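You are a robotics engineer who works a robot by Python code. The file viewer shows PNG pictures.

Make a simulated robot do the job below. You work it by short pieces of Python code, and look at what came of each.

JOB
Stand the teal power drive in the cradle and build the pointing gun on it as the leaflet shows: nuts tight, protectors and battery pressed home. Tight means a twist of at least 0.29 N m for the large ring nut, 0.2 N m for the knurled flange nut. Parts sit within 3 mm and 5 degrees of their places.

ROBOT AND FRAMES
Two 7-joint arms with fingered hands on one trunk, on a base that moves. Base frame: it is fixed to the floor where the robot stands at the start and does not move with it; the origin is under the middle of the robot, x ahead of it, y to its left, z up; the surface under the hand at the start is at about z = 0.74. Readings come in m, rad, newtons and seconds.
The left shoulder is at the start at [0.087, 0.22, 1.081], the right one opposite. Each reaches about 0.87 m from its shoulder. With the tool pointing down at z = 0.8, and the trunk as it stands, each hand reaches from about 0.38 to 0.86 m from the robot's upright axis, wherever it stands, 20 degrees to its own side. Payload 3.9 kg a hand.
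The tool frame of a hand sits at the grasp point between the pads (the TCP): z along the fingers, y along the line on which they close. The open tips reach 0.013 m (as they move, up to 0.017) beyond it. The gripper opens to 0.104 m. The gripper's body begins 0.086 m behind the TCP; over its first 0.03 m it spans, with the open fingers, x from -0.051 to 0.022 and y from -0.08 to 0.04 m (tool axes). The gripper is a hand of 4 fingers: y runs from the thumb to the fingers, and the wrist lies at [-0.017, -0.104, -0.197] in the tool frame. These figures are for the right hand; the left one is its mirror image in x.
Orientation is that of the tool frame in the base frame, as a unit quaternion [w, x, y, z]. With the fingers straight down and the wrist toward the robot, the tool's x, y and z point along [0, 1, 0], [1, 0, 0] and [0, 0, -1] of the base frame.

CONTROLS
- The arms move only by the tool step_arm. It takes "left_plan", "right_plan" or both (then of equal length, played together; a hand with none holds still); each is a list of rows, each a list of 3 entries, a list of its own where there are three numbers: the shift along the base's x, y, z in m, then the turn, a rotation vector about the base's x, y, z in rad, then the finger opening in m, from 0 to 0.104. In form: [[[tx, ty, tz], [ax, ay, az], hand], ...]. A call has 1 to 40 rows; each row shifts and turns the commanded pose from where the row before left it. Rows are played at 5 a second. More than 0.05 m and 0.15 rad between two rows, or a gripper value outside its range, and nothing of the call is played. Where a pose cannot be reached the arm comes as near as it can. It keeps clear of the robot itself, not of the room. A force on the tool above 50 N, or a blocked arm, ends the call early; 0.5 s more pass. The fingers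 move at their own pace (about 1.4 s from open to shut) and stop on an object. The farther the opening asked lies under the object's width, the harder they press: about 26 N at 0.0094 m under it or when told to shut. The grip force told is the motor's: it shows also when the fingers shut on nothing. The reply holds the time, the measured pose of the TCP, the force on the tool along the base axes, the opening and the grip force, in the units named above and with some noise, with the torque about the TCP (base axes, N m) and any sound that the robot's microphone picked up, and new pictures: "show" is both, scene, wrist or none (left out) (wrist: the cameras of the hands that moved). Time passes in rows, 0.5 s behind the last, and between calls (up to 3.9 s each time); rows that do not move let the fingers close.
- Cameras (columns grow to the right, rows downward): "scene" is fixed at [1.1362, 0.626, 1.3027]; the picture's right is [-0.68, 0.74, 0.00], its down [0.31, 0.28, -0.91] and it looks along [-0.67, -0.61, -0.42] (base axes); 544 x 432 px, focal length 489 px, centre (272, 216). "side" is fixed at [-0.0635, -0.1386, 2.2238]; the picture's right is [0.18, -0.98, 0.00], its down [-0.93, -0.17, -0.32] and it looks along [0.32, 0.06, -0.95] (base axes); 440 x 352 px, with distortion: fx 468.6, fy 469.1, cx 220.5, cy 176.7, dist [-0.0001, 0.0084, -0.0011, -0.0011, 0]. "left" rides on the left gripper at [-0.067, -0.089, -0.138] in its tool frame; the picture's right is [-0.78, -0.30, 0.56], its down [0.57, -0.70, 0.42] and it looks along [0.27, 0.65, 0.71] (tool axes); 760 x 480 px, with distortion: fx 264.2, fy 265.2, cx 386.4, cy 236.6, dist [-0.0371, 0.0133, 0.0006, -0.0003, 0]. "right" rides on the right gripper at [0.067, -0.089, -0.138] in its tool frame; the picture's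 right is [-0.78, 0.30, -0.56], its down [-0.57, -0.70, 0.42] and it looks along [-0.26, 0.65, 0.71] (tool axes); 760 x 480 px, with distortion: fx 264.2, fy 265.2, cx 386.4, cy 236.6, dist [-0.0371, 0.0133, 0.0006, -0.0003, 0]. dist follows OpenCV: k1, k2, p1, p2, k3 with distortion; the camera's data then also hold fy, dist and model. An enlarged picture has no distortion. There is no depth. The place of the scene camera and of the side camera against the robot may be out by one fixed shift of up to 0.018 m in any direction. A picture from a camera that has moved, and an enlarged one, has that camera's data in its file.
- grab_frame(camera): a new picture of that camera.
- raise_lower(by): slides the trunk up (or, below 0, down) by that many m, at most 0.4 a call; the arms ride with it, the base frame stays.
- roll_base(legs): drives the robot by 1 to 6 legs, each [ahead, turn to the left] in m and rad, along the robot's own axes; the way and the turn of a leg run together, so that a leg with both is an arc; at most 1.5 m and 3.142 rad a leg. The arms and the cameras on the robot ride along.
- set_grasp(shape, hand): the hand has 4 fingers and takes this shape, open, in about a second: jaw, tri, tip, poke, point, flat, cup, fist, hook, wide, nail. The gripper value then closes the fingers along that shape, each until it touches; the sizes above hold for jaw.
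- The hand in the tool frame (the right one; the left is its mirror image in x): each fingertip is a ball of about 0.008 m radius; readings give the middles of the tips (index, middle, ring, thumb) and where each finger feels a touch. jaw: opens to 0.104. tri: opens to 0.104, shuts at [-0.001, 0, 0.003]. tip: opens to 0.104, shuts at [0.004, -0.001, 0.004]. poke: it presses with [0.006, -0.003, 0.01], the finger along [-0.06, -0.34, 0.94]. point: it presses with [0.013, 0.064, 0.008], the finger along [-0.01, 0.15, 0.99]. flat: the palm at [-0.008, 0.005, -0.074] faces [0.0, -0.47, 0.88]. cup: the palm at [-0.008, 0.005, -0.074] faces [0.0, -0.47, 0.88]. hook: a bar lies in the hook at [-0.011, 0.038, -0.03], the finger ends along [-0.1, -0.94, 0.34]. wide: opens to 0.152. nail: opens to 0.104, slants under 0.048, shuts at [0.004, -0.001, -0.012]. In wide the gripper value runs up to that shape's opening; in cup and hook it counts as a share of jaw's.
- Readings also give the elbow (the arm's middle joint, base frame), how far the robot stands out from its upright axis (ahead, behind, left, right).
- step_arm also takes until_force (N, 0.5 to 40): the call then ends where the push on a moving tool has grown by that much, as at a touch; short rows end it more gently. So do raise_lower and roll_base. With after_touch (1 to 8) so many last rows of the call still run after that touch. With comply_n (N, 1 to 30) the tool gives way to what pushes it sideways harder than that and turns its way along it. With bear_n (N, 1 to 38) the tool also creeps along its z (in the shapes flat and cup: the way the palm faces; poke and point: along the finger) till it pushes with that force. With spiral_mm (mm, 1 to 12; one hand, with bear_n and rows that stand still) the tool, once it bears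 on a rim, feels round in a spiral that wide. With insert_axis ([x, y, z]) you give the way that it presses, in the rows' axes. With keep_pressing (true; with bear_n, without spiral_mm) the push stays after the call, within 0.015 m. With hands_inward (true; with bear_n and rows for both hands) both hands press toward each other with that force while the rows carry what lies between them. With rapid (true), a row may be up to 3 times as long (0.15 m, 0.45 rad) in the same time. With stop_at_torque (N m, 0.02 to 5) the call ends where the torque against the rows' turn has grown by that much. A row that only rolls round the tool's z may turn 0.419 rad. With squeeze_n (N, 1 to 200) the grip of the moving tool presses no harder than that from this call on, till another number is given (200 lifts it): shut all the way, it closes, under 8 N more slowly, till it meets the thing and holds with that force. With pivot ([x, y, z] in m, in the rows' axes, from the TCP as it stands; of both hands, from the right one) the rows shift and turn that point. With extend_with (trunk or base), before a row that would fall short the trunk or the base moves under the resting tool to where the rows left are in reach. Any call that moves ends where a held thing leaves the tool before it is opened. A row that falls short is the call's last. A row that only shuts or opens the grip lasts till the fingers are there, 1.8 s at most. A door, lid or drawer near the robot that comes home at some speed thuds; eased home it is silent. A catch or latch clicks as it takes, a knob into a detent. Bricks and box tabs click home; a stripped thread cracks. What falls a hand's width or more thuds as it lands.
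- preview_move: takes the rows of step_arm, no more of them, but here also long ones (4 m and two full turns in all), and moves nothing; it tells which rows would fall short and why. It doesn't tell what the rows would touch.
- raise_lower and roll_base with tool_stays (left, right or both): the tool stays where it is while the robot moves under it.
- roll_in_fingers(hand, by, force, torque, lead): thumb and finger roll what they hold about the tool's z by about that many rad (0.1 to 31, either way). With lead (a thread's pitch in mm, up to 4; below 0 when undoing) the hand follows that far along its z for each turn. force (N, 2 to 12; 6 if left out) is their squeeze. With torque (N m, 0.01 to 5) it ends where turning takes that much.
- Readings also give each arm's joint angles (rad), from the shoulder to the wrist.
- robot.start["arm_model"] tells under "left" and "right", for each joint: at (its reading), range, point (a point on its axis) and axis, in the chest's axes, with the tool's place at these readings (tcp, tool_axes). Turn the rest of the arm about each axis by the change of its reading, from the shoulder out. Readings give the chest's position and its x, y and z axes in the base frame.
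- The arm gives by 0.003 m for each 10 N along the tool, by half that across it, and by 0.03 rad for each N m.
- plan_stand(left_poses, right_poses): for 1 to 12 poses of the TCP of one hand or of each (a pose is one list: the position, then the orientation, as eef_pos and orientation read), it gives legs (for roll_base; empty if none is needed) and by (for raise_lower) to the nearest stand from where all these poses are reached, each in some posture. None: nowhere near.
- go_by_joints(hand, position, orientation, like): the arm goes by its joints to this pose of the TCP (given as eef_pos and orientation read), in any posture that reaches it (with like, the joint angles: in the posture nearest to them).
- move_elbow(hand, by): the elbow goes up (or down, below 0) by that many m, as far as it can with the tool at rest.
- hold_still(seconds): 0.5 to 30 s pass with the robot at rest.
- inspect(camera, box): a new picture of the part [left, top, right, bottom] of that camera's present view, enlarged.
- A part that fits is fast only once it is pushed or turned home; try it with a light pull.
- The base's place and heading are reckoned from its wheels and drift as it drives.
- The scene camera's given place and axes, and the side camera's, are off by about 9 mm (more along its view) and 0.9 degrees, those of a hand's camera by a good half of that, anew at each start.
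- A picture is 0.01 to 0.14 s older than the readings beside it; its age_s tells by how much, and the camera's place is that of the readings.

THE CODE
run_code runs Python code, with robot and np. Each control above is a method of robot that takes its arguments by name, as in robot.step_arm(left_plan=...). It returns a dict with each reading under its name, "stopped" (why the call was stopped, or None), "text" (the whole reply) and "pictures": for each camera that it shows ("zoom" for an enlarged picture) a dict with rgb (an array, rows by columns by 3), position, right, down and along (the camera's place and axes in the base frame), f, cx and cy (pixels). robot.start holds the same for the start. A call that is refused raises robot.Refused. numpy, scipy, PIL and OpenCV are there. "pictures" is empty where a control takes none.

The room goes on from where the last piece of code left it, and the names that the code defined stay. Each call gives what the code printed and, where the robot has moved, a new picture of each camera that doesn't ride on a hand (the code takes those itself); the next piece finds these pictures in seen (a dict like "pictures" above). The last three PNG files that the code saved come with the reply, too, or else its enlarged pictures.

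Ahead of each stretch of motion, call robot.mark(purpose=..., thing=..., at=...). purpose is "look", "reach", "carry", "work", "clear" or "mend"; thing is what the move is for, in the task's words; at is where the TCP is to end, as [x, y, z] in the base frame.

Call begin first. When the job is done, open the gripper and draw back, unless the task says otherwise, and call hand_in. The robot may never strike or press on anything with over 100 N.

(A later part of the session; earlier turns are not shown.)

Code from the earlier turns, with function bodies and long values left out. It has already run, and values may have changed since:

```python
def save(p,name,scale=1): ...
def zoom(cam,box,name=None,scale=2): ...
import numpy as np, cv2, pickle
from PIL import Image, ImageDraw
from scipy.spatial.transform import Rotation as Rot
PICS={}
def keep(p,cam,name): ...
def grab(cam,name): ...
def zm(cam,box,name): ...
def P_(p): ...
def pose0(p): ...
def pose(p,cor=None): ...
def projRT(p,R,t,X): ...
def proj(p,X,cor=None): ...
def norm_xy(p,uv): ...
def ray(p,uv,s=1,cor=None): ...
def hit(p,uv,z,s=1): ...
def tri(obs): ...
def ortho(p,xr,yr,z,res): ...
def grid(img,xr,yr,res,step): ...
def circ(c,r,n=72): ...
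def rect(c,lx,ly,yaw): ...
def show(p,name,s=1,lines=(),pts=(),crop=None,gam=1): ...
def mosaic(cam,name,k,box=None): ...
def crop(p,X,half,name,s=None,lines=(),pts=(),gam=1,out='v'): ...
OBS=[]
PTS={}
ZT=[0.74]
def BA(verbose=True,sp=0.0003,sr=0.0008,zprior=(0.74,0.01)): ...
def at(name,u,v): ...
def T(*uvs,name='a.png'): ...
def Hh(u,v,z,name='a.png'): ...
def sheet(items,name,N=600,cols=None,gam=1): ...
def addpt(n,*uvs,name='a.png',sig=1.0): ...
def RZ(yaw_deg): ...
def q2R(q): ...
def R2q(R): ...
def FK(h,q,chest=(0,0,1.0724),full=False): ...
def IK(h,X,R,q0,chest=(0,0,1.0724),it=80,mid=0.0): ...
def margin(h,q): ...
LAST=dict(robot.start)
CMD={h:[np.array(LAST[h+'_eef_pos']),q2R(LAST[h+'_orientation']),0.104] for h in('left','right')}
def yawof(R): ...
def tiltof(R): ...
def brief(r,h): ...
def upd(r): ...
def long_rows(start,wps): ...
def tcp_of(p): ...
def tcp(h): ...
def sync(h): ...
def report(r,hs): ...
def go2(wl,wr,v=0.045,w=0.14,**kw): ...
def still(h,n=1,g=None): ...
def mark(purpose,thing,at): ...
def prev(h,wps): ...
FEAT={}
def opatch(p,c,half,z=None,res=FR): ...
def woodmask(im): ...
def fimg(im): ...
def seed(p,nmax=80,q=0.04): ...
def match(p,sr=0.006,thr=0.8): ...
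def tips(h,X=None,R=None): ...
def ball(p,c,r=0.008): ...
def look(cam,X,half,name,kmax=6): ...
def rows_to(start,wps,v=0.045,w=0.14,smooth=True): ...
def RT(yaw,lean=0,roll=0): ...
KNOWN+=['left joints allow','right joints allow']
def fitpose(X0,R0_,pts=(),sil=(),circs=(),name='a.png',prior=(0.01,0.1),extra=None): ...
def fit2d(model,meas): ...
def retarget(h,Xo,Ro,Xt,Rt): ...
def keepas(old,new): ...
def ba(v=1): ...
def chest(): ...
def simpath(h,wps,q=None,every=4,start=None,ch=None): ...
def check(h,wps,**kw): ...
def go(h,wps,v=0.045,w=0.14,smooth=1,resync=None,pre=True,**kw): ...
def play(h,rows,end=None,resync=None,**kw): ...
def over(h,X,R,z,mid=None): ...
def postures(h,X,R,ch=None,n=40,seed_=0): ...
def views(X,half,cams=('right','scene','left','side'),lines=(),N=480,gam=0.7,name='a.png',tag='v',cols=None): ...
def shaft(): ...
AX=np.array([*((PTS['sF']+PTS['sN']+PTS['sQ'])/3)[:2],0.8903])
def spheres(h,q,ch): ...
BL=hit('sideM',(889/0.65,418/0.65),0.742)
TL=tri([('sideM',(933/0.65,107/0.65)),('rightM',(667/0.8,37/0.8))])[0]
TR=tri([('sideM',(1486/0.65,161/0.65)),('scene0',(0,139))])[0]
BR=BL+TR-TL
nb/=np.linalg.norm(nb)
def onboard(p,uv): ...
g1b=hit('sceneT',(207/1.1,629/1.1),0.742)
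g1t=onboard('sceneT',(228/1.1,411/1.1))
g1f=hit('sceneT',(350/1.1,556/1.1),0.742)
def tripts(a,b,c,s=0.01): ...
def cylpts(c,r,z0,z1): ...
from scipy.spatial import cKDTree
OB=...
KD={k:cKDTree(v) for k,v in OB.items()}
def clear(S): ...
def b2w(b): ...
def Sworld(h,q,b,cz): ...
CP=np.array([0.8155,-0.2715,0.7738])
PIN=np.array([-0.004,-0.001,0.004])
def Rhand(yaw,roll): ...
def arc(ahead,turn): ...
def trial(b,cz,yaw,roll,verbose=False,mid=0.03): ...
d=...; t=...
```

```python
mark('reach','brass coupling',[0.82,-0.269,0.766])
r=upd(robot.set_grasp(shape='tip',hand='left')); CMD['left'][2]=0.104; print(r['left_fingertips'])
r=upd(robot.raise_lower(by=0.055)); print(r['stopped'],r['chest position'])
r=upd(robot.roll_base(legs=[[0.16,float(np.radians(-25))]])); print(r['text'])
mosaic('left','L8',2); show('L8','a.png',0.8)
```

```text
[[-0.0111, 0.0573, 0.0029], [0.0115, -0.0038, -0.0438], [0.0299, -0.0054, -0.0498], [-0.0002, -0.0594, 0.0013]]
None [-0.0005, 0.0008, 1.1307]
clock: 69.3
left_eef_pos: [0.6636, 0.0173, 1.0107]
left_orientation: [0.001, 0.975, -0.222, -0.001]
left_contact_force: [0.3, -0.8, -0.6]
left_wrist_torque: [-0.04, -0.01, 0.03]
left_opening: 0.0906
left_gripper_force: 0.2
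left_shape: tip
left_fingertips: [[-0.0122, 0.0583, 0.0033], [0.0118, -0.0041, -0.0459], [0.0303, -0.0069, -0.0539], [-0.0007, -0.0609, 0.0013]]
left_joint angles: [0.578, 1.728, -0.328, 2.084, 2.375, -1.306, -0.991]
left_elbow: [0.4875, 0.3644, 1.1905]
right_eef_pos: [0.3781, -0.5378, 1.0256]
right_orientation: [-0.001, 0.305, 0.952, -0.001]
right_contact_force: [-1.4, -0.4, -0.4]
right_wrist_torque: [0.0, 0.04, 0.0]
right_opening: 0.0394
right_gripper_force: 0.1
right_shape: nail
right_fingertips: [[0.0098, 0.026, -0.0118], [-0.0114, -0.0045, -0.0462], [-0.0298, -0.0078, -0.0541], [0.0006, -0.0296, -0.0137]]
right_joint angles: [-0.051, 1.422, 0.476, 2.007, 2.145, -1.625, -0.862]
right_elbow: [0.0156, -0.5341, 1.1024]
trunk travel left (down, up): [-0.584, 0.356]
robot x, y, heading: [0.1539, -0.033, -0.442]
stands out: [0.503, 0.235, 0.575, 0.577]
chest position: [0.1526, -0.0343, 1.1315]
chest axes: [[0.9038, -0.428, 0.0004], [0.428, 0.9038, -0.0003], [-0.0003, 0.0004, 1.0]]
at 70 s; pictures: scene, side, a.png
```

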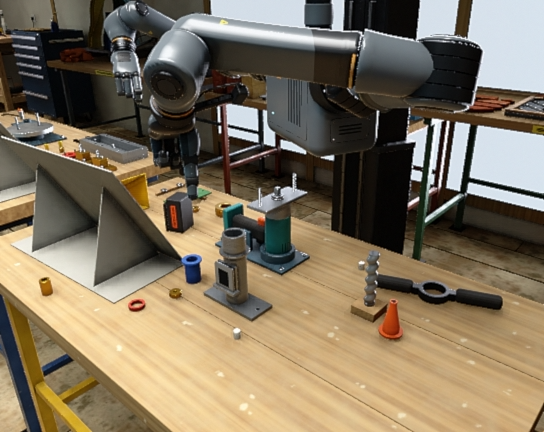

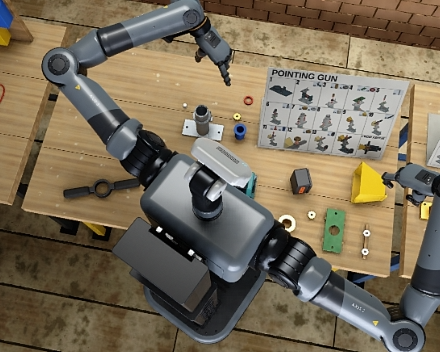

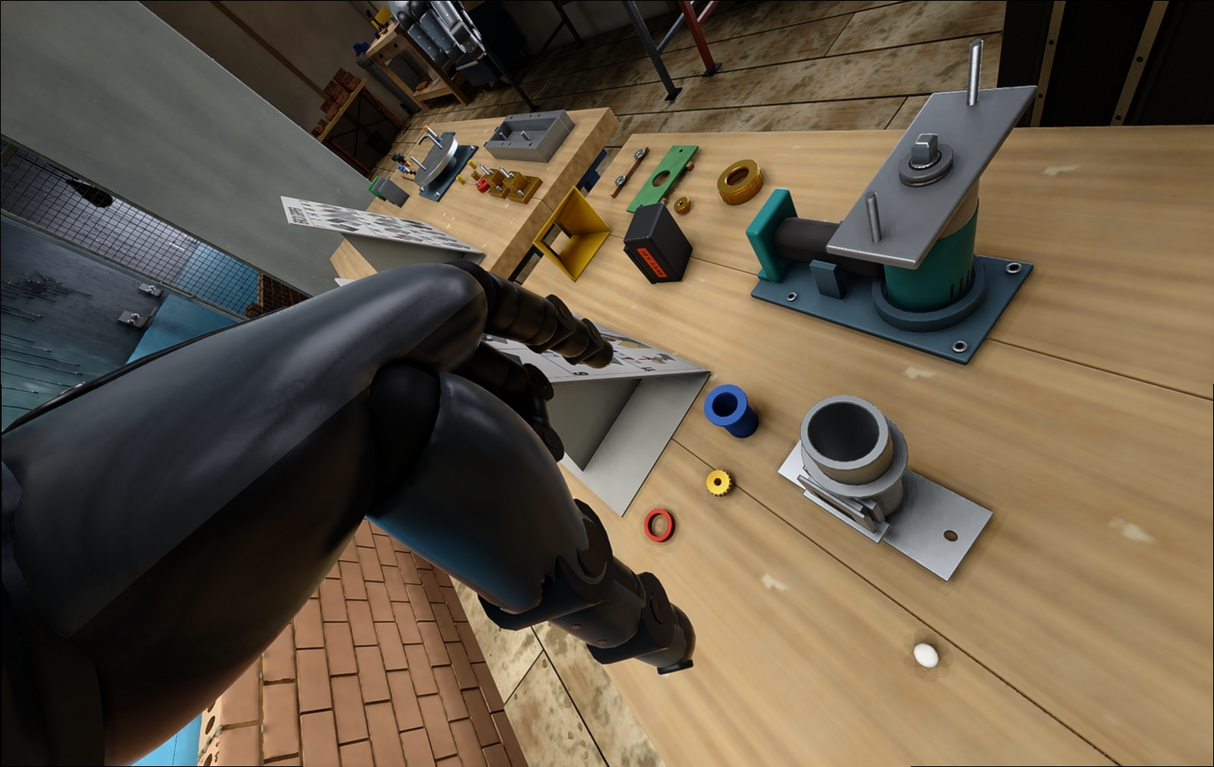

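```python
src11='''
OFF=np.zeros(3)
def offR(): return Rot.from_euler('z',OFF[2])
def applyoff(p):
    if 'raw' not in p: p['raw']={k:np.array(p[k],float) for k in('position','right','down','along')}
    R=offR()
    for k in('right','down','along'): p[k]=R.apply(p['raw'][k])
    p['position']=R.apply(p['raw']['position'])+[OFF[0],OFF[1],0]
def keep(p,cam,name):
    p=dict(p); p['cam']=cam
    if cam in('left','right'): applyoff(p)
    PICS[name]=p; return p
def relocalize(pics,sr=0.012):
    for it in range(2):
        A=[];B=[]
        for p in pics:
            match(p,sr=sr if it==0 else 0.005,thr=0.72)
            for o in OBS:
                if o[0]==p and o[1] in FEAT and sum(q[1]==o[1] and q[0] not in pics for q in OBS)>1: A.append(hit(p,o[2],ZT[0])); B.append(PTS[o[1]])
        A=np.array(A);B=np.array(B); t,th,e=fit2d(A,B); k=e<max(1.0,2.5*np.median(e)); t,th,e=fit2d(A[k],B[k]); th=np.radians(th)
        c,s=np.cos(th),np.sin(th); OFF[:]=[c*OFF[0]-s*OFF[1]+t[0],s*OFF[0]+c*OFF[1]+t[1],OFF[2]+th]
        for p in pics: applyoff(PICS[p])
        print('n',k.sum(),'OFF',OFF*1e3,'err',np.median(e),e.max())
    OBS[:]=[o for o in OBS if o[0] not in pics]
def toodo(rows):
    R=offR().inv(); return [[R.apply(r[0]).tolist(),R.apply(r[1]).tolist(),r[2]] for r in rows]
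def play(h,rows,end=None,resync=None,**kw):
    if end is None:
        p,R,g=CMD[h]
        for rw in rows: p=p+np.array(rw[0]); R=Rot.from_rotvec(rw[1])*R; g=rw[2]
        end=[p,R,g]
    rows=toodo(rows)
    for i in range(0,len(rows),40):
        r=robot.step_arm(**{h+'_plan':rows[i:i+40]},**kw)
        if r['stopped'] or 'out of reach' in r['text']: break
    CMD[h]=end; report(r,[h])
    if resync or (resync is None and (r['stopped'] or 'out of reach' in r['text'] or 'bear_n' in kw or 'comply_n' in kw)): sync(h)
    return r
def meas(h,r=None):
    r=r or LAST; return offR().apply(r[h+'_eef_pos'])+[OFF[0],OFF[1],0],offR()*q2R(r[h+'_orientation'])
def report(r,hs):
    upd(r)
    for h in hs:
        X1,R1=meas(h,r); X,R=tcp(h); Xm=(X+X1)/2
        print(h,'t',r['clock'],'pos',Xm,'yaw %.1f'%yawof(R),'tilt',tiltof(R).round(1),'-cmd',((Xm-CMD[h][0])*1e3).round(1),'F',r[h+'_contact_force'],'T',r[h+'_wrist_torque'],'open',r[h+'_opening'],'grip',r[h+'_gripper_force'],'q',np.round(r[h+'_joint angles'],2))
    ex=[l for l in r['text'].split('\\n') if l and not any(l.startswith(k) for k in KNOWN) and not(l.split('_')[0] in('left','right') and l.split('_')[0] not in hs)]
    if ex: print('   ',' | '.join(ex).replace("; the commanded pose now lies on the row's line, as far along as the tool got",''))
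def sync(h):
    X,R=tcp(h); X1,R1=meas(h); X=(X+X1)/2 if np.linalg.norm(X-X1)<0.004 else X; CMD[h][0]=X; CMD[h][1]=R; return X,R
def basepose():
    A=np.array(LAST['chest axes']); c=offR().apply(LAST['chest position'])+[OFF[0],OFF[1],0]; return (c[0],c[1],LAST['robot x, y, heading'][2]+OFF[2]),c[2]
def nowclear(h):
    b,cz=basepose(); return {k:round(float(v),3) for k,v in clear(Sworld(h,LAST[h+'_joint angles'],b,cz)).items()}
'''
open('geo.py','a').write(src11); exec(src11)
applyoff(PICS['L8']); relocalize(['L8'])
sync('left'); sync('right'); print(CMD['left'][0],basepose(),nowclear('left'))
Rc=Rhand(-50,35); Gc=CP-[0,0,0.009]-Rc.apply(PIN)
print(check('left',[([0.79,-0.03,0.93],Rc,None),(Gc+[0,0.09,0.08],None,None),(Gc,None,None)]))
Image.new('RGB',(8,8)).save('a.png')
```

```text
L8 matched 20 median off mm [-1.22 -1.84  0.  ] sd [1.41 1.38 0.  ]
n 18 OFF [ 1.089  -1.7467  7.6896] err 0.3 0.8
L8 matched 26 median off mm [-0.02  0.05  0.  ] sd [0.2  0.54 0.  ]
n 23 OFF [ 1.119  -1.7423  7.7565] err 0.3 0.6
[0.6644 0.0202 1.0107] ((np.float64(0.15398044788939985), np.float64(-0.03485764921873096), np.float64(-0.43424351327236876)), np.float64(1.1315000000000002)) {'board': 0.107, 'housing': 0.141, 'stator': 0.24, 'drive': 0.173, 'rotor': 0.245, 'table': 0.281}
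True
at 73 s; pictures: scene, side, a.png
```

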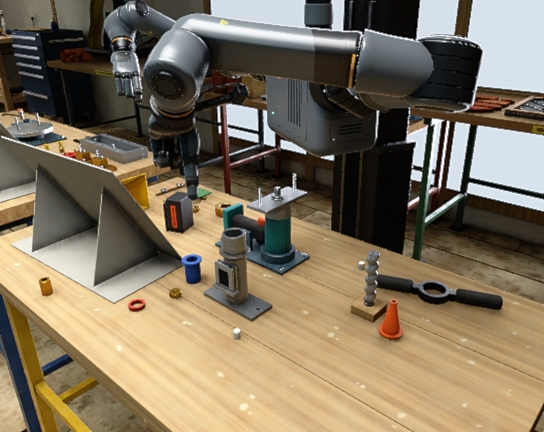

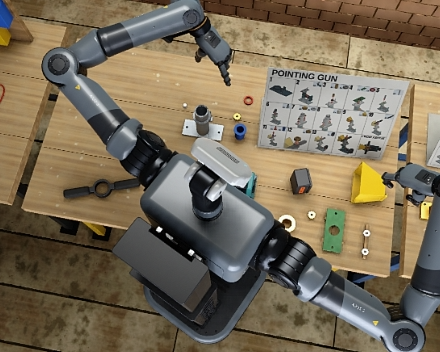

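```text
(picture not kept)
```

```python
mark('reach','brass coupling',Gc)
r=go('left',[([0.785,-0.03,0.93],Rc,0.05),(Gc+[0,0.09,0.08],None,None),(Gc+[0,0.05,0.052],None,None,0.03)],smooth=2,pre=False)
print(nowclear('left'),r['left_fingertips'])
L=[circ(CP,0.011),rect(CP,0.0105,0.0105,np.radians(-18.3))]
views(CP-[0,0,0.005],0.03,cams=('left','scene'),lines=L,N=600)
b,cz=basepose(); Rb_,tb=b2w(b); q=np.array(LAST['left_joint angles'])
for s in np.linspace(0.25,1,4):
    p=CMD['left'][0]*(1-s)+Gc*s; q,e=IK('left',Rb_.inv().apply(p-tb),Rb_.inv()*Rc,q,np.array([0,0,cz])); print(q.round(2),{k:round(float(v),3) for k,v in clear(Sworld('left',q,b,cz)).items()})
```

```text
left t 76.7 pos [ 0.8207 -0.2195  0.8155] yaw -50.1 tilt [-25.2 -21.1] -cmd [ 0.3 -0.8 -2.3] F [0.1, -0.5, -0.2] T [0.03, 0.0, -0.02] open 0.0495 grip 0.1 q [ 0.94  0.8  -0.92  1.24  1.8  -0.81  0.04]
{'board': 0.053, 'housing': 0.101, 'stator': 0.207, 'drive': 0.144, 'rotor': 0.175, 'table': 0.061} [[-0.0105, 0.0326, 0.0052], [0.0118, -0.0041, -0.0459], [0.0303, -0.0069, -0.0539], [0.0003, -0.0338, 0.0032]]
[ 0.95  0.76 -0.93  1.19  1.79 -0.8   0.04] {'board': 0.049, 'housing': 0.094, 'stator': 0.21, 'drive': 0.137, 'rotor': 0.176, 'table': 0.053}
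[ 0.96  0.7  -0.94  1.13  1.78 -0.79  0.01] {'board': 0.042, 'housing': 0.085, 'stator': 0.199, 'drive': 0.126, 'rotor': 0.178, 'table': 0.04}
[ 0.97  0.64 -0.94  1.05  1.78 -0.78 -0.02] {'board': 0.037, 'housing': 0.077, 'stator': 0.188, 'drive': 0.115, 'rotor': 0.181, 'table': 0.027}
[ 0.99  0.57 -0.94  0.96  1.79 -0.78 -0.06] {'board': 0.033, 'housing': 0.067, 'stator': 0.178, 'drive': 0.103, 'rotor': 0.186, 'table': 0.014}
at 77 s; pictures: scene, side, a.png
```

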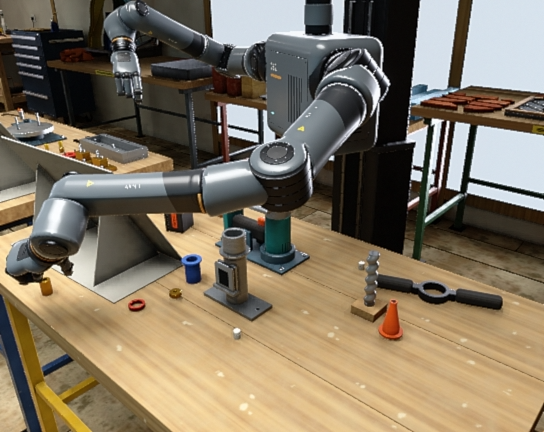

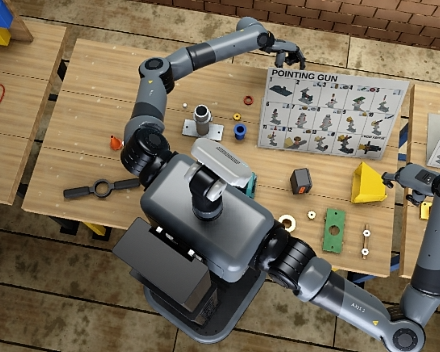

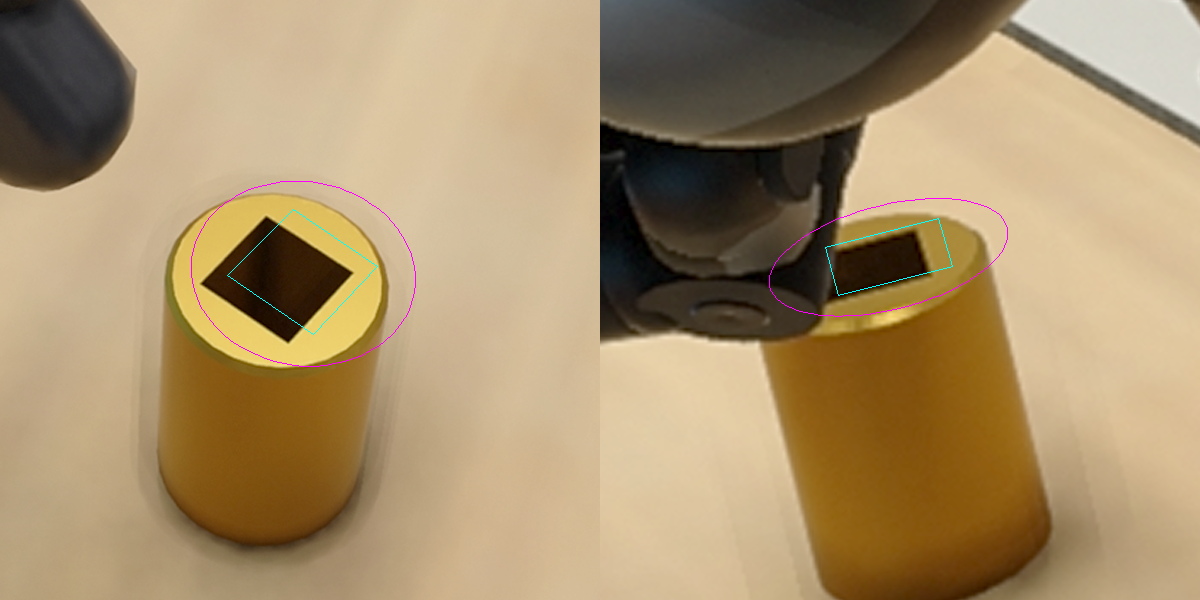

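```python
print(T((278,279),(876,264)),T((266,216),(917,230)) if 0 else '')
zc=0.7738
sq=np.array([Hh(*q,zc) for q in [(266,216),(353,273),(289,343),(201,284)]]); CP=sq.mean(0); print(CP,Hh(876,264,zc))
ang=[np.degrees(np.arctan2(*(sq[(i+1)%4]-sq[i])[[1,0]])) for i in range(4)]; print(np.round(ang,1),[round(np.linalg.norm(sq[(i+1)%4]-sq[i]),4) for i in range(4)])
CY=np.mean([(a+45)%90-45 for a in ang]); print('square yaw',CY)
PIN=np.array([-0.0045,-0.0005,0.0037]); dline=np.array([-0.215,0.976,0.02])
Rc2=Rot.from_rotvec(RZ(-50).apply([1,0,0])*np.radians(6.2))*Rc; print('pinch line',Rc2.apply(dline))
X,R=tcp_of('vleft'); Gc=CP-[0,0,0.0095]-Rc2.apply(PIN); dd=CMD['left'][0]-X; print(Gc,dd)
b,cz=basepose(); Rb_,tb=b2w(b); q,e=IK('left',Rb_.inv().apply(Gc-tb),Rb_.inv()*Rc2,q,np.array([0,0,cz])); print(q.round(2),{k:round(float(v),3) for k,v in clear(Sworld('left',q,b,cz)).items()})
```

```text
(array([ 0.8175, -0.2692,  0.7748]), array([0.2, 0.2])) 
[ 0.8176 -0.2697  0.7738] [ 0.817  -0.2713  0.7738]
[ 162.5   72.9  -17.  -106.9] [np.float64(0.0107), np.float64(0.0106), np.float64(0.0107), np.float64(0.0107)]
square yaw -17.1597641481598
pinch line [ 0.4874 -0.8727  0.0009]
[ 0.8224 -0.2664  0.7647] [-0.0002 -0.0003  0.0025]
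[ 1.06  0.51 -0.96  0.82  1.79 -0.89 -0.04] {'board': 0.025, 'housing': 0.074, 'stator': 0.187, 'drive': 0.1, 'rotor': 0.205, 'table': 0.01}
at 77 s; pictures: none, as the robot has not moved
```

```python
sync('left'); Gc=np.array([0.8175,-0.2694,0.7742])-[0,0,0.0095]-Rc2.apply(PIN)
r=go('left',[(Gc+[0.004,0.012,0.022],Rc2,0.042,0.025),(Gc,None,None,0.012)],smooth=1,pre=False)
tl=tips('left'); print(r['left_fingertips'],tl[[0,3]],(tl[0]+tl[3])/2)
L=[circ(CP,0.011)]
look('left',CP,0.035,'vleft'); look('scene',CP,0.035,'vscene')
sheet([('vleft',CP-[0,0,0.008],0.035,L+[ball('vleft',tl[i]) for i in(0,3)]),('vscene',CP-[0,0,0.008],0.045,L)],'a.png',N=600,gam=0.7)
```

```text
left t 78.4 pos [ 0.8214 -0.266   0.7668] yaw -49.9 tilt [-28.4 -17.2] -cmd [-0.9  0.1  1.7] F [-0.5, 0.3, -0.7] T [0.03, 0.03, 0.01] open 0.0405 grip 0.0 q [ 1.05  0.52 -0.96  0.83  1.77 -0.89 -0.03]
[[-0.0095, 0.027, 0.0053], [0.0118, -0.0041, -0.0459], [0.0297, -0.0084, -0.054], [0.0005, -0.0299, 0.003]] [[ 0.8309 -0.2919  0.766 ]
 [ 0.8015 -0.2422  0.7684]] [ 0.8162 -0.2671  0.7672]
at 78 s; pictures: scene, side, a.png
```

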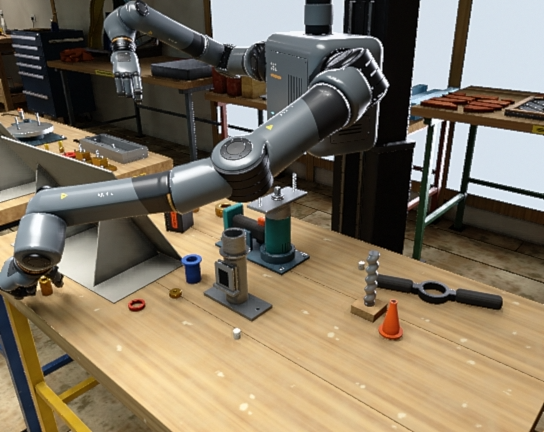

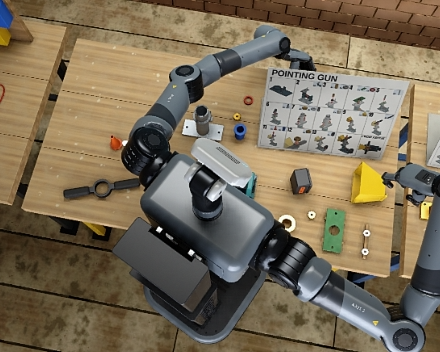

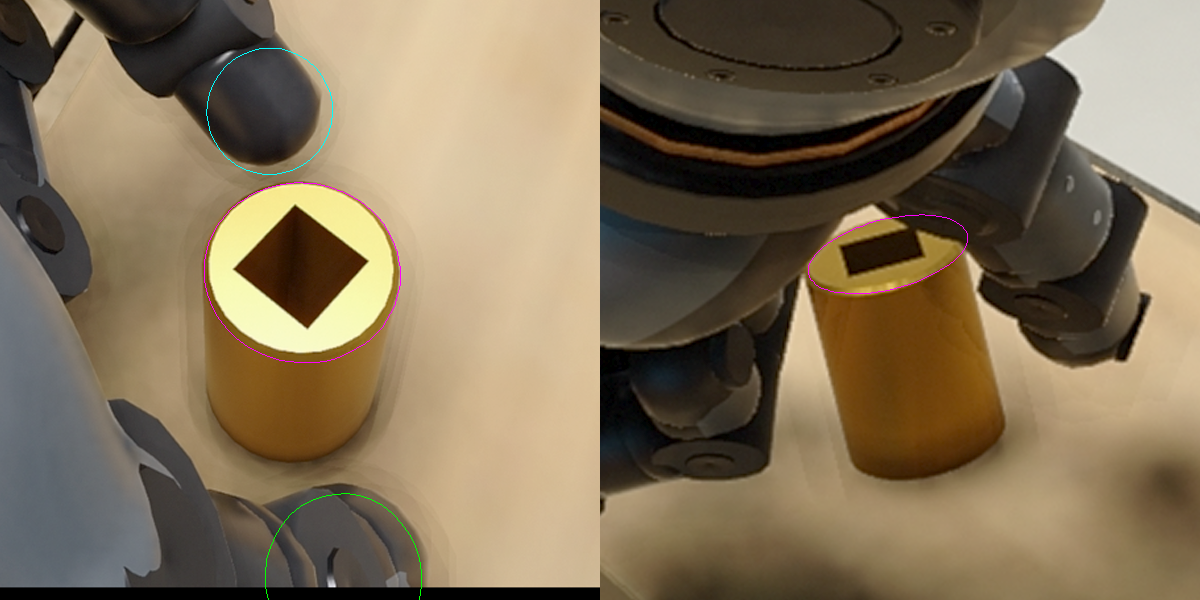

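```python
r=play('left',[[[0.001,-0.0017,-0.002],[0,0,0],0.036]]+still('left',2,0.0),squeeze_n=10)
Xg,Rg=tcp('left'); look('left',CP,0.03,'cA')
mark('carry','brass coupling',[AX[0],AX[1],0.925])
p=CMD['left'][0]
r=go('left',[(p+[0,0,0.02],None,None,0.01),(p+[0,0.02,0.045],None,None,0.025),(p+[0,0.10,0.10],None,None),([0.78,-0.03,0.96],None,None),([0.70,0.03,1.0],Rot.from_euler('z',-40,degrees=True)*Rc2,None)],smooth=1,pre=False)
X,R=tcp('left'); Ch=X+(R*Rg.inv()).apply(CP-Xg); look('left',Ch,0.03,'cB'); look('scene',Ch,0.03,'vscene')
Yh=CY+yawof(R)-yawof(Rg)
L2=[circ(Ch,0.011),rect(Ch,0.0106,0.0106,np.radians(Yh)),circ(Ch-[0,0,0.034],0.011)]
sheet([('cA',CP-[0,0,0.01],0.03,[circ(CP,0.011)]),('cB',Ch-[0,0,0.01],0.03,L2),('vscene',Ch-[0,0,0.01],0.04,L2)],'a.png',N=560,gam=0.7)
```

```text
left t 80.6 pos [ 0.8228 -0.2663  0.764 ] yaw -49.9 tilt [-28.3 -17.1] -cmd [-0.5  1.5  0.9] F [0.1, 0.6, 0.1] T [-0.02, 0.02, -0.03] open 0.0171 grip 10.0 q [ 1.05  0.5  -0.95  0.81  1.78 -0.89 -0.04]
    left_mean force: [-0.4, -0.11, 0.57] | left_touch: [[-0.0073, 0.0082, 0.0036], -, -, [-0.0005, -0.013, 0.0032]]
left t 84.5 pos [0.6994 0.0322 1.0016] yaw -89.6 tilt [-32.7   4.9] -cmd [-0.6  2.2  1.6] F [-0.2, 0.5, -0.5] T [-0.02, 0.0, 0.04] open 0.016 grip 9.8 q [ 0.81  1.45 -0.58  1.68  2.36 -1.61 -0.4 ]
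    left_touch: [[-0.007, 0.0079, 0.0039], -, -, [-0.0027, -0.013, 0.0026]]
at 84 s; pictures: scene, side, a.png
```

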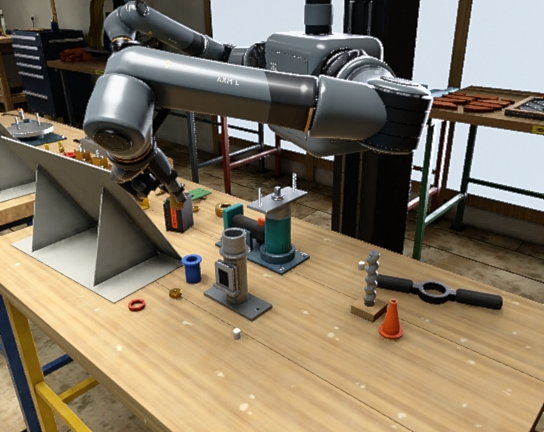

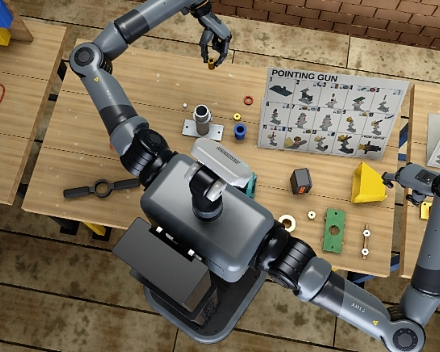

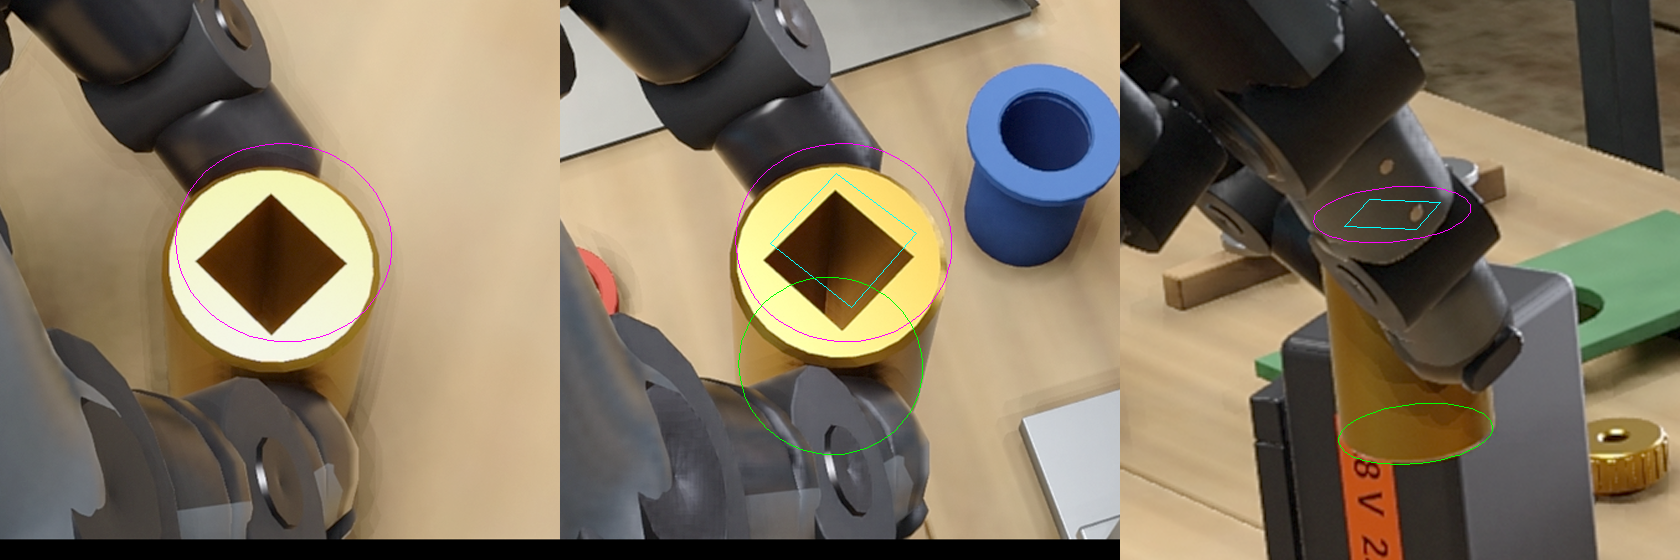

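```python
Xr=hit('L8',(659/0.8,524/0.8),0.748); print('ring',Xr)
def simw(h,b,cz,q,wps,verbose=False,mid=0.03):
    Rb_,tb=b2w(b); ch=np.array([0,0,cz]); q=np.array(q); X,Rm=FK(h,q,ch)
    st=[Rb_.apply(X)+tb,Rb_*Rot.from_matrix(Rm),0.05]; rows,_=rows_to(st,wps,smooth=0); p,Rr,_=st; worst={}; emax=0
    for rw in rows:
        p=p+rw[0]; Rr=Rot.from_rotvec(rw[1])*Rr; q,e=IK(h,Rb_.inv().apply(p-tb),Rb_.inv()*Rr,q,ch,it=25,mid=mid); emax=max(emax,e)
        c=clear(Sworld(h,q,b,cz)); worst={k:min(v,worst.get(k,9)) for k,v in c.items()}
        if verbose: print(p.round(3),q.round(2),round(e,4),{k:round(float(v),3) for k,v in c.items()})
    return round(float(emax),4),q.round(2),{k:round(float(v),3) for k,v in worst.items()}
b,cz=basepose()
for yaw in (-20,-30,-45):
    R=RZ(yaw); print('right',yaw,simw('right',b,cz,LAST['right_joint angles'],[([0.55,-0.25,1.07],RZ(10),None),([0.68,-0.07,1.03],R,None),(over('right',Xr,R,0.9),None,None),(over('right',Xr,R,0.736),None,None)]))
q0=[0.96,1.14,-0.77,2.4,1.7,-1.,-0.2]
for b1 in [(0,0,0),(0,0,-0.26),(0.04,0,-0.26),(0,0,-0.43),(0.05,0,-0.43)]:
  for yaw in (-45,-65,-85):
    R=RZ(yaw); print('left',b1,yaw,simw('left',b1,1.10,q0,[([0.6,0.0,1.0],R,None),(over('left',Xr,R,0.9),None,None),(over('left',Xr,R,0.736),None,None)]))
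```

```text
ring [ 0.7235 -0.088   0.748 ]
right -20 (0.0, array([ 1.35,  0.11, -1.74,  1.34,  0.67, -1.15,  1.8 ]), {'board': -0.005, 'housing': 0.041, 'stator': 0.046, 'drive': 0.047, 'rotor': 0.292, 'table': 0.006})
right -30 (0.0, array([ 1.4 ,  0.05, -1.78,  1.29,  0.77, -1.23,  1.96]), {'board': -0.007, 'housing': 0.024, 'stator': 0.05, 'drive': 0.041, 'rotor': 0.277, 'table': 0.006})
right -45 (0.0, array([ 1.48, -0.07, -1.84,  1.18,  0.96, -1.32,  2.16]), {'board': -0.011, 'housing': -0.006, 'stator': 0.056, 'drive': 0.04, 'rotor': 0.255, 'table': 0.006})
left (0, 0, 0) -45 (0.0, array([ 1.3 ,  0.02, -1.18,  0.47,  1.38, -0.7 , -0.17]), {'board': 0.032, 'housing': 0.029, 'stator': 0.062, 'drive': 0.009, 'rotor': 0.135, 'table': 0.006})
left (0, 0, 0) -65 (0.0446, array([ 1.27,  0.06, -1.09,  0.49,  1.58, -0.85, -0.68]), {'board': 0.023, 'housing': 0.019, 'stator': 0.053, 'drive': 0.022, 'rotor': 0.142, 'table': -0.009})
left (0, 0, 0) -85 (0.0763, array([ 1.22,  0.09, -0.95,  0.57,  1.58, -1.07, -1.03]), {'board': 0.011, 'housing': -0.008, 'stator': 0.029, 'drive': 0.028, 'rotor': 0.128, 'table': -0.012})
left (0, 0, -0.26) -45 (0.0, array([ 1.02,  0.63, -1.14,  1.2 ,  1.06, -0.74,  0.29]), {'board': 0.032, 'housing': -0.002, 'stator': 0.062, 'drive': 0.03, 'rotor': 0.076, 'table': 0.006})
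left (0, 0, -0.26) -65 (0.0, array([ 1.05,  0.55, -1.  ,  1.  ,  1.42, -0.84, -0.4 ]), {'board': 0.023, 'housing': 0.025, 'stator': 0.072, 'drive': 0.043, 'rotor': 0.084, 'table': 0.006})
left (0, 0, -0.26) -85 (0.0004, array([ 1.24,  0.27, -0.79,  0.36,  1.61, -1.1 , -1.16]), {'board': 0.014, 'housing': 0.04, 'stator': 0.094, 'drive': 0.043, 'rotor': 0.126, 'table': 0.006})
left (0.04, 0, -0.26) -45 (0.0, array([ 0.95,  0.73, -1.15,  1.42,  0.92, -0.77,  0.46]), {'board': 0.032, 'housing': -0.012, 'stator': 0.062, 'drive': 0.041, 'rotor': 0.067, 'table': 0.006})
left (0.04, 0, -0.26) -65 (0.0, array([ 0.97,  0.68, -1.05,  1.29,  1.31, -0.8 , -0.2 ]), {'board': 0.023, 'housing': 0.013, 'stator': 0.072, 'drive': 0.043, 'rotor': 0.068, 'table': 0.006})
left (0.04, 0, -0.26) -85 (0.0, array([ 1.02,  0.56, -0.93,  1.04,  1.57, -1.01, -0.8 ]), {'board': 0.014, 'housing': 0.037, 'stator': 0.094, 'drive': 0.044, 'rotor': 0.076, 'table': 0.006})
left (0, 0, -0.43) -45 (0.0, array([ 0.82,  0.89, -1.  ,  1.42,  0.97, -0.76,  0.39]), {'board': 0.032, 'housing': -0.009, 'stator': 0.062, 'drive': 0.037, 'rotor': 0.067, 'table': 0.006})
left (0, 0, -0.43) -65 (0.0, array([ 0.85,  0.84, -0.9 ,  1.28,  1.35, -0.82, -0.27]), {'board': 0.023, 'housing': 0.017, 'stator': 0.072, 'drive': 0.059, 'rotor': 0.069, 'table': 0.006})
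left (0, 0, -0.43) -85 (0.0, array([ 0.93,  0.72, -0.79,  1.01,  1.59, -1.04, -0.86]), {'board': 0.014, 'housing': 0.038, 'stator': 0.094, 'drive': 0.06, 'rotor': 0.081, 'table': 0.006})
left (0.05, 0, -0.43) -45 (0.0, array([ 0.71,  0.96, -0.97,  1.64,  0.82, -0.81,  0.55]), {'board': 0.032, 'housing': -0.016, 'stator': 0.062, 'drive': 0.052, 'rotor': 0.06, 'table': 0.006})
left (0.05, 0, -0.43) -65 (0.0, array([ 0.75,  0.94, -0.91,  1.55,  1.22, -0.8 , -0.07]), {'board': 0.023, 'housing': 0.007, 'stator': 0.072, 'drive': 0.064, 'rotor': 0.065, 'table': 0.006})
left (0.05, 0, -0.43) -85 (0.0, array([ 0.8 ,  0.86, -0.82,  1.36,  1.53, -0.97, -0.65]), {'board': 0.014, 'housing': 0.031, 'stator': 0.094, 'drive': 0.064, 'rotor': 0.064, 'table': 0.006})
at 84 s; pictures: none, as the robot has not moved
```

```python
q0=[1.3,1.25,-1.15,2.4,1.9,-0.9,-0.3]
for b1 in [(0,0,0),(0.02,0,0),(0,0,-0.12),(0.01,0,-0.17)]:
  for cz1 in (1.10,1.135):
    for yaw in (-45,-58):
        R=RZ(yaw); print('left',b1,cz1,yaw,simw('left',b1,cz1,q0,[([0.6,0.0,1.0],R,None),(over('left',Xr,R,0.9),None,None),(over('left',Xr,R,0.736),None,None)],mid=0.01))
```

```text
left (0, 0, 0) 1.1 -45 (0.0, array([ 1.33,  0.04, -1.33,  0.49,  1.52, -0.67, -0.15]), {'board': 0.032, 'housing': 0.029, 'stator': 0.062, 'drive': 0.009, 'rotor': 0.146, 'table': 0.006})
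left (0, 0, 0) 1.1 -58 (0.0253, array([ 1.41, -0.17, -1.04,  0.03,  1.69, -0.81, -0.8 ]), {'board': 0.026, 'housing': 0.012, 'stator': 0.053, 'drive': 0.011, 'rotor': 0.168, 'table': -0.005})
left (0, 0, 0) 1.135 -45 (0.0195, array([ 1.31, -0.08, -1.34,  0.27,  1.66, -0.63, -0.33]), {'board': 0.032, 'housing': 0.012, 'stator': 0.055, 'drive': 0.015, 'rotor': 0.177, 'table': -0.002})
left (0, 0, 0) 1.135 -58 (0.0507, array([ 1.23,  0.03, -1.19,  0.47,  1.58, -0.73, -0.55]), {'board': 0.026, 'housing': 0.007, 'stator': 0.045, 'drive': 0.018, 'rotor': 0.163, 'table': -0.011})
left (0.02, 0, 0) 1.1 -45 (0.0, array([ 1.29,  0.23, -1.42,  0.85,  1.36, -0.64,  0.14]), {'board': 0.032, 'housing': 0.012, 'stator': 0.062, 'drive': 0.01, 'rotor': 0.119, 'table': 0.006})
left (0.02, 0, 0) 1.1 -58 (0.0, array([ 1.31,  0.1 , -1.25,  0.57,  1.62, -0.75, -0.45]), {'board': 0.026, 'housing': 0.036, 'stator': 0.067, 'drive': 0.016, 'rotor': 0.136, 'table': 0.006})
left (0.02, 0, 0) 1.135 -45 (0.0, array([ 1.25,  0.13, -1.41,  0.68,  1.4 , -0.6 ,  0.02]), {'board': 0.032, 'housing': 0.022, 'stator': 0.062, 'drive': 0.022, 'rotor': 0.146, 'table': 0.006})
left (0.02, 0, 0) 1.135 -58 (0.0125, array([ 1.24,  0.04, -1.19,  0.5 ,  1.57, -0.72, -0.51]), {'board': 0.026, 'housing': 0.032, 'stator': 0.061, 'drive': 0.034, 'rotor': 0.156, 'table': 0.002})
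left (0, 0, -0.12) 1.1 -45 (0.0, array([ 1.25,  0.41, -1.4 ,  0.95,  1.32, -0.63,  0.2 ]), {'board': 0.032, 'housing': 0.008, 'stator': 0.062, 'drive': 0.018, 'rotor': 0.115, 'table': 0.006})
left (0, 0, -0.12) 1.1 -58 (0.0, array([ 1.25,  0.33, -1.27,  0.76,  1.59, -0.72, -0.35]), {'board': 0.026, 'housing': 0.029, 'stator': 0.067, 'drive': 0.02, 'rotor': 0.122, 'table': 0.006})
left (0, 0, -0.12) 1.135 -45 (0.0, array([ 1.21,  0.33, -1.4 ,  0.82,  1.35, -0.58,  0.12]), {'board': 0.032, 'housing': 0.016, 'stator': 0.062, 'drive': 0.026, 'rotor': 0.139, 'table': 0.006})
left (0, 0, -0.12) 1.135 -58 (0.0, array([ 1.24,  0.17, -1.21,  0.49,  1.65, -0.71, -0.54]), {'board': 0.026, 'housing': 0.043, 'stator': 0.067, 'drive': 0.043, 'rotor': 0.155, 'table': 0.006})
left (0.01, 0, -0.17) 1.1 -45 (0.0, array([ 1.21,  0.55, -1.42,  1.13,  1.22, -0.62,  0.34]), {'board': 0.032, 'housing': -0.0, 'stator': 0.062, 'drive': 0.017, 'rotor': 0.109, 'table': 0.006})
left (0.01, 0, -0.17) 1.1 -58 (0.0, array([ 1.21,  0.5 , -1.32,  1.  ,  1.51, -0.68, -0.17]), {'board': 0.026, 'housing': 0.019, 'stator': 0.067, 'drive': 0.02, 'rotor': 0.109, 'table': 0.006})
left (0.01, 0, -0.17) 1.135 -45 (0.0, array([ 1.17,  0.49, -1.43,  1.03,  1.22, -0.57,  0.3 ]), {'board': 0.032, 'housing': 0.005, 'stator': 0.062, 'drive': 0.032, 'rotor': 0.128, 'table': 0.006})
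left (0.01, 0, -0.17) 1.135 -58 (0.0, array([ 1.17,  0.42, -1.31,  0.88,  1.53, -0.64, -0.26]), {'board': 0.026, 'housing': 0.027, 'stator': 0.067, 'drive': 0.049, 'rotor': 0.131, 'table': 0.006})
at 84 s; pictures: none, as the robot has not moved
```

```python
s_=0.00533
Xo,Ro=fitpose(Ch,Rot.from_euler('z',Yh,degrees=True),pts=[((s_,s_,0),(764,260)),((s_,-s_,0),(835,190)),((-s_,-s_,0),(914,256)),((-s_,s_,0),(842,331))],
   sil=[(0.011,(1322,262)),(0.011,(1336,435)),(0.011,(1494,425)),(0.011,(735,340)),(0.011,(935,350))],circs=[(-0.033,0.011,(1410,462))],prior=(0.005,0.1))
Xt,Rt=tcp_of('cB'); CinH=(Rt.inv().apply(Xo-Xt),Rt.inv()*Ro); print(Yh,CinH[0])
r=upd(robot.roll_base(legs=[[-0.155,float(np.radians(16.9))]])); print(r['stopped'],r['robot x, y, heading'],r['left_touch'])
mosaic('left','L9',2); mosaic('right','R7',2); relocalize(['L9','R7'])
sync('left'); sync('right'); print(CMD['left'][0],yawof(CMD['left'][1]),basepose())
Image.new('RGB',(8,8)).save('a.png')
```

```text
fit [0.6939 0.0355 1.0116] tilt xy deg [0.95 1.85] yaw -59.45 err [0.1 0.1 0.1 0.2] [-0.2  0.4  0.1 -0.   0.5  0. ]
-56.9014978654544 [-0.0103 -0.0037 -0.0043]
None [0.0031, 0.0073, -0.143] [[-0.0072, 0.0079, 0.0037], None, None, [-0.0021, -0.0128, 0.0033]]
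L9 matched 25 median off mm [0.38 1.41 0.  ] sd [1.12 0.78 0.  ]
R7 matched 28 median off mm [-0.45  0.21  0.  ] sd [2.9  2.18 0.  ]
n 48 OFF [-0.2015  0.4417 -0.3773] err 0.8 1.6
L9 matched 28 median off mm [0.04 0.33 0.  ] sd [0.54 0.39 0.  ]
R7 matched 32 median off mm [-0.18 -0.66  0.  ] sd [0.27 0.8  0.  ]
n 56 OFF [-0.1019  0.3458 -0.0773] err 0.7 1.7
[0.5102 0.2301 1.0011] -72.8748683923783 ((np.float64(0.00669894539575533), np.float64(0.010645320007723145), np.float64(-0.14307734568727173)), np.float64(1.13))
at 86 s; pictures: scene, side, a.png
```

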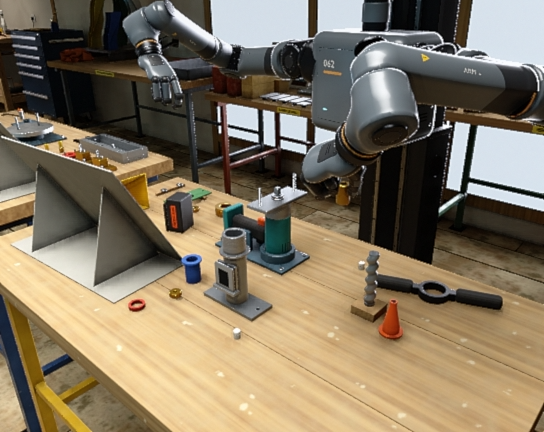

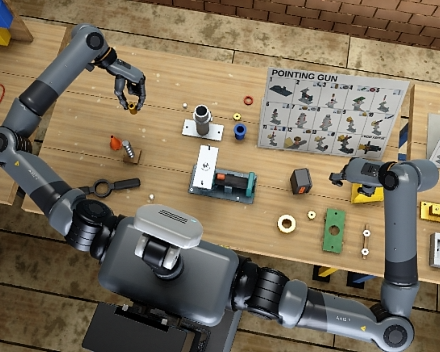

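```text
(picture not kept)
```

```python
for p in ['L9','R7']: match(p,thr=0.72)
e=ba(1); AX=np.array([*((PTS['sF']+PTS['sN']+PTS['sQ'])/3)[:2],0.8903]); print(AX)
def handfor(inH,Xo,Ro):
    R=Ro*inH[1].inv(); return np.array(Xo)-R.apply(inH[0]),R
def objnow(h,inH):
    X,R=tcp(h); return X+R.apply(inH[0]),R*inH[1]
Ro=Rot.from_euler('z',-89.5,degrees=True)
ph,Rh=handfor(CinH,[AX[0],AX[1],0.9165+0.034+0.010],Ro); print(ph,yawof(Rh))
mark('carry','brass coupling',ph-[0,0,0.026])
r=go('left',[(ph+[0.01,0.04,0.04],Rh,None),(ph,None,None,0.02)],smooth=2)
Xo,Ro1=objnow('left',CinH)
L=shaft()+[Xo+Ro1.apply(circ([0,0,0],0.011)),Xo+Ro1.apply(circ([0,0,-0.034],0.011)),Xo+Ro1.apply(rect([0,0,0],0.0106,0.0106,0))]
views(Xo-[0,0,0.03],0.04,cams=('left','scene','right','side'),lines=L,N=700,cols=2)
```

```text
L9 matched 24 median off mm [0.11 0.38 0.  ] sd [0.42 0.39 0.  ]
R7 matched 32 median off mm [-0.08 -0.54  0.  ] sd [0.29 0.95 0.  ]
scene rot mrad [ 1.2  2.3 18.8] mm [ 16.6  10.7 -10.8] sd [0.3 0.8 0.4 0.9 0.7 1. ]
side rot mrad [-3.9  1.6 -3.9] mm [-7.5 -2.3 -2.5] sd [0.6 0.7 0.8 1.2 1.  1.5]
left rot mrad [-13.1  -0.2  -7.5] mm [ 0.7 -2.2 10.9] sd [0.9 0.9 1.  0.5 0.5 0.7]
right rot mrad [ -3.1 -10.   -5.1] mm [ 6.2  3.1 -6.6] sd [0.9 1.  1.  0.6 0.5 0.7]
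table z 0.7398 +- 0.0007 cost 243.2 n 770
[ 0.4028 -0.0026  0.8903]
[ 0.407  -0.0078  0.9508] -119.54370542816714
left t 89.1 pos [ 0.4054 -0.0085  0.9517] yaw -119.4 tilt [-24.4  21.4] -cmd [-1.5 -0.8  0.9] F [0.1, -0.4, -1.0] T [0.02, 0.0, 0.01] open 0.0156 grip 10.2 q [ 1.12  0.76 -0.86  1.81  2.12 -1.73 -0.38]
    left_touch: [[-0.0073, 0.0092, 0.0049], -, -, [-0.0019, -0.0131, 0.0033]]
at 89 s; pictures: scene, side, a.png
```

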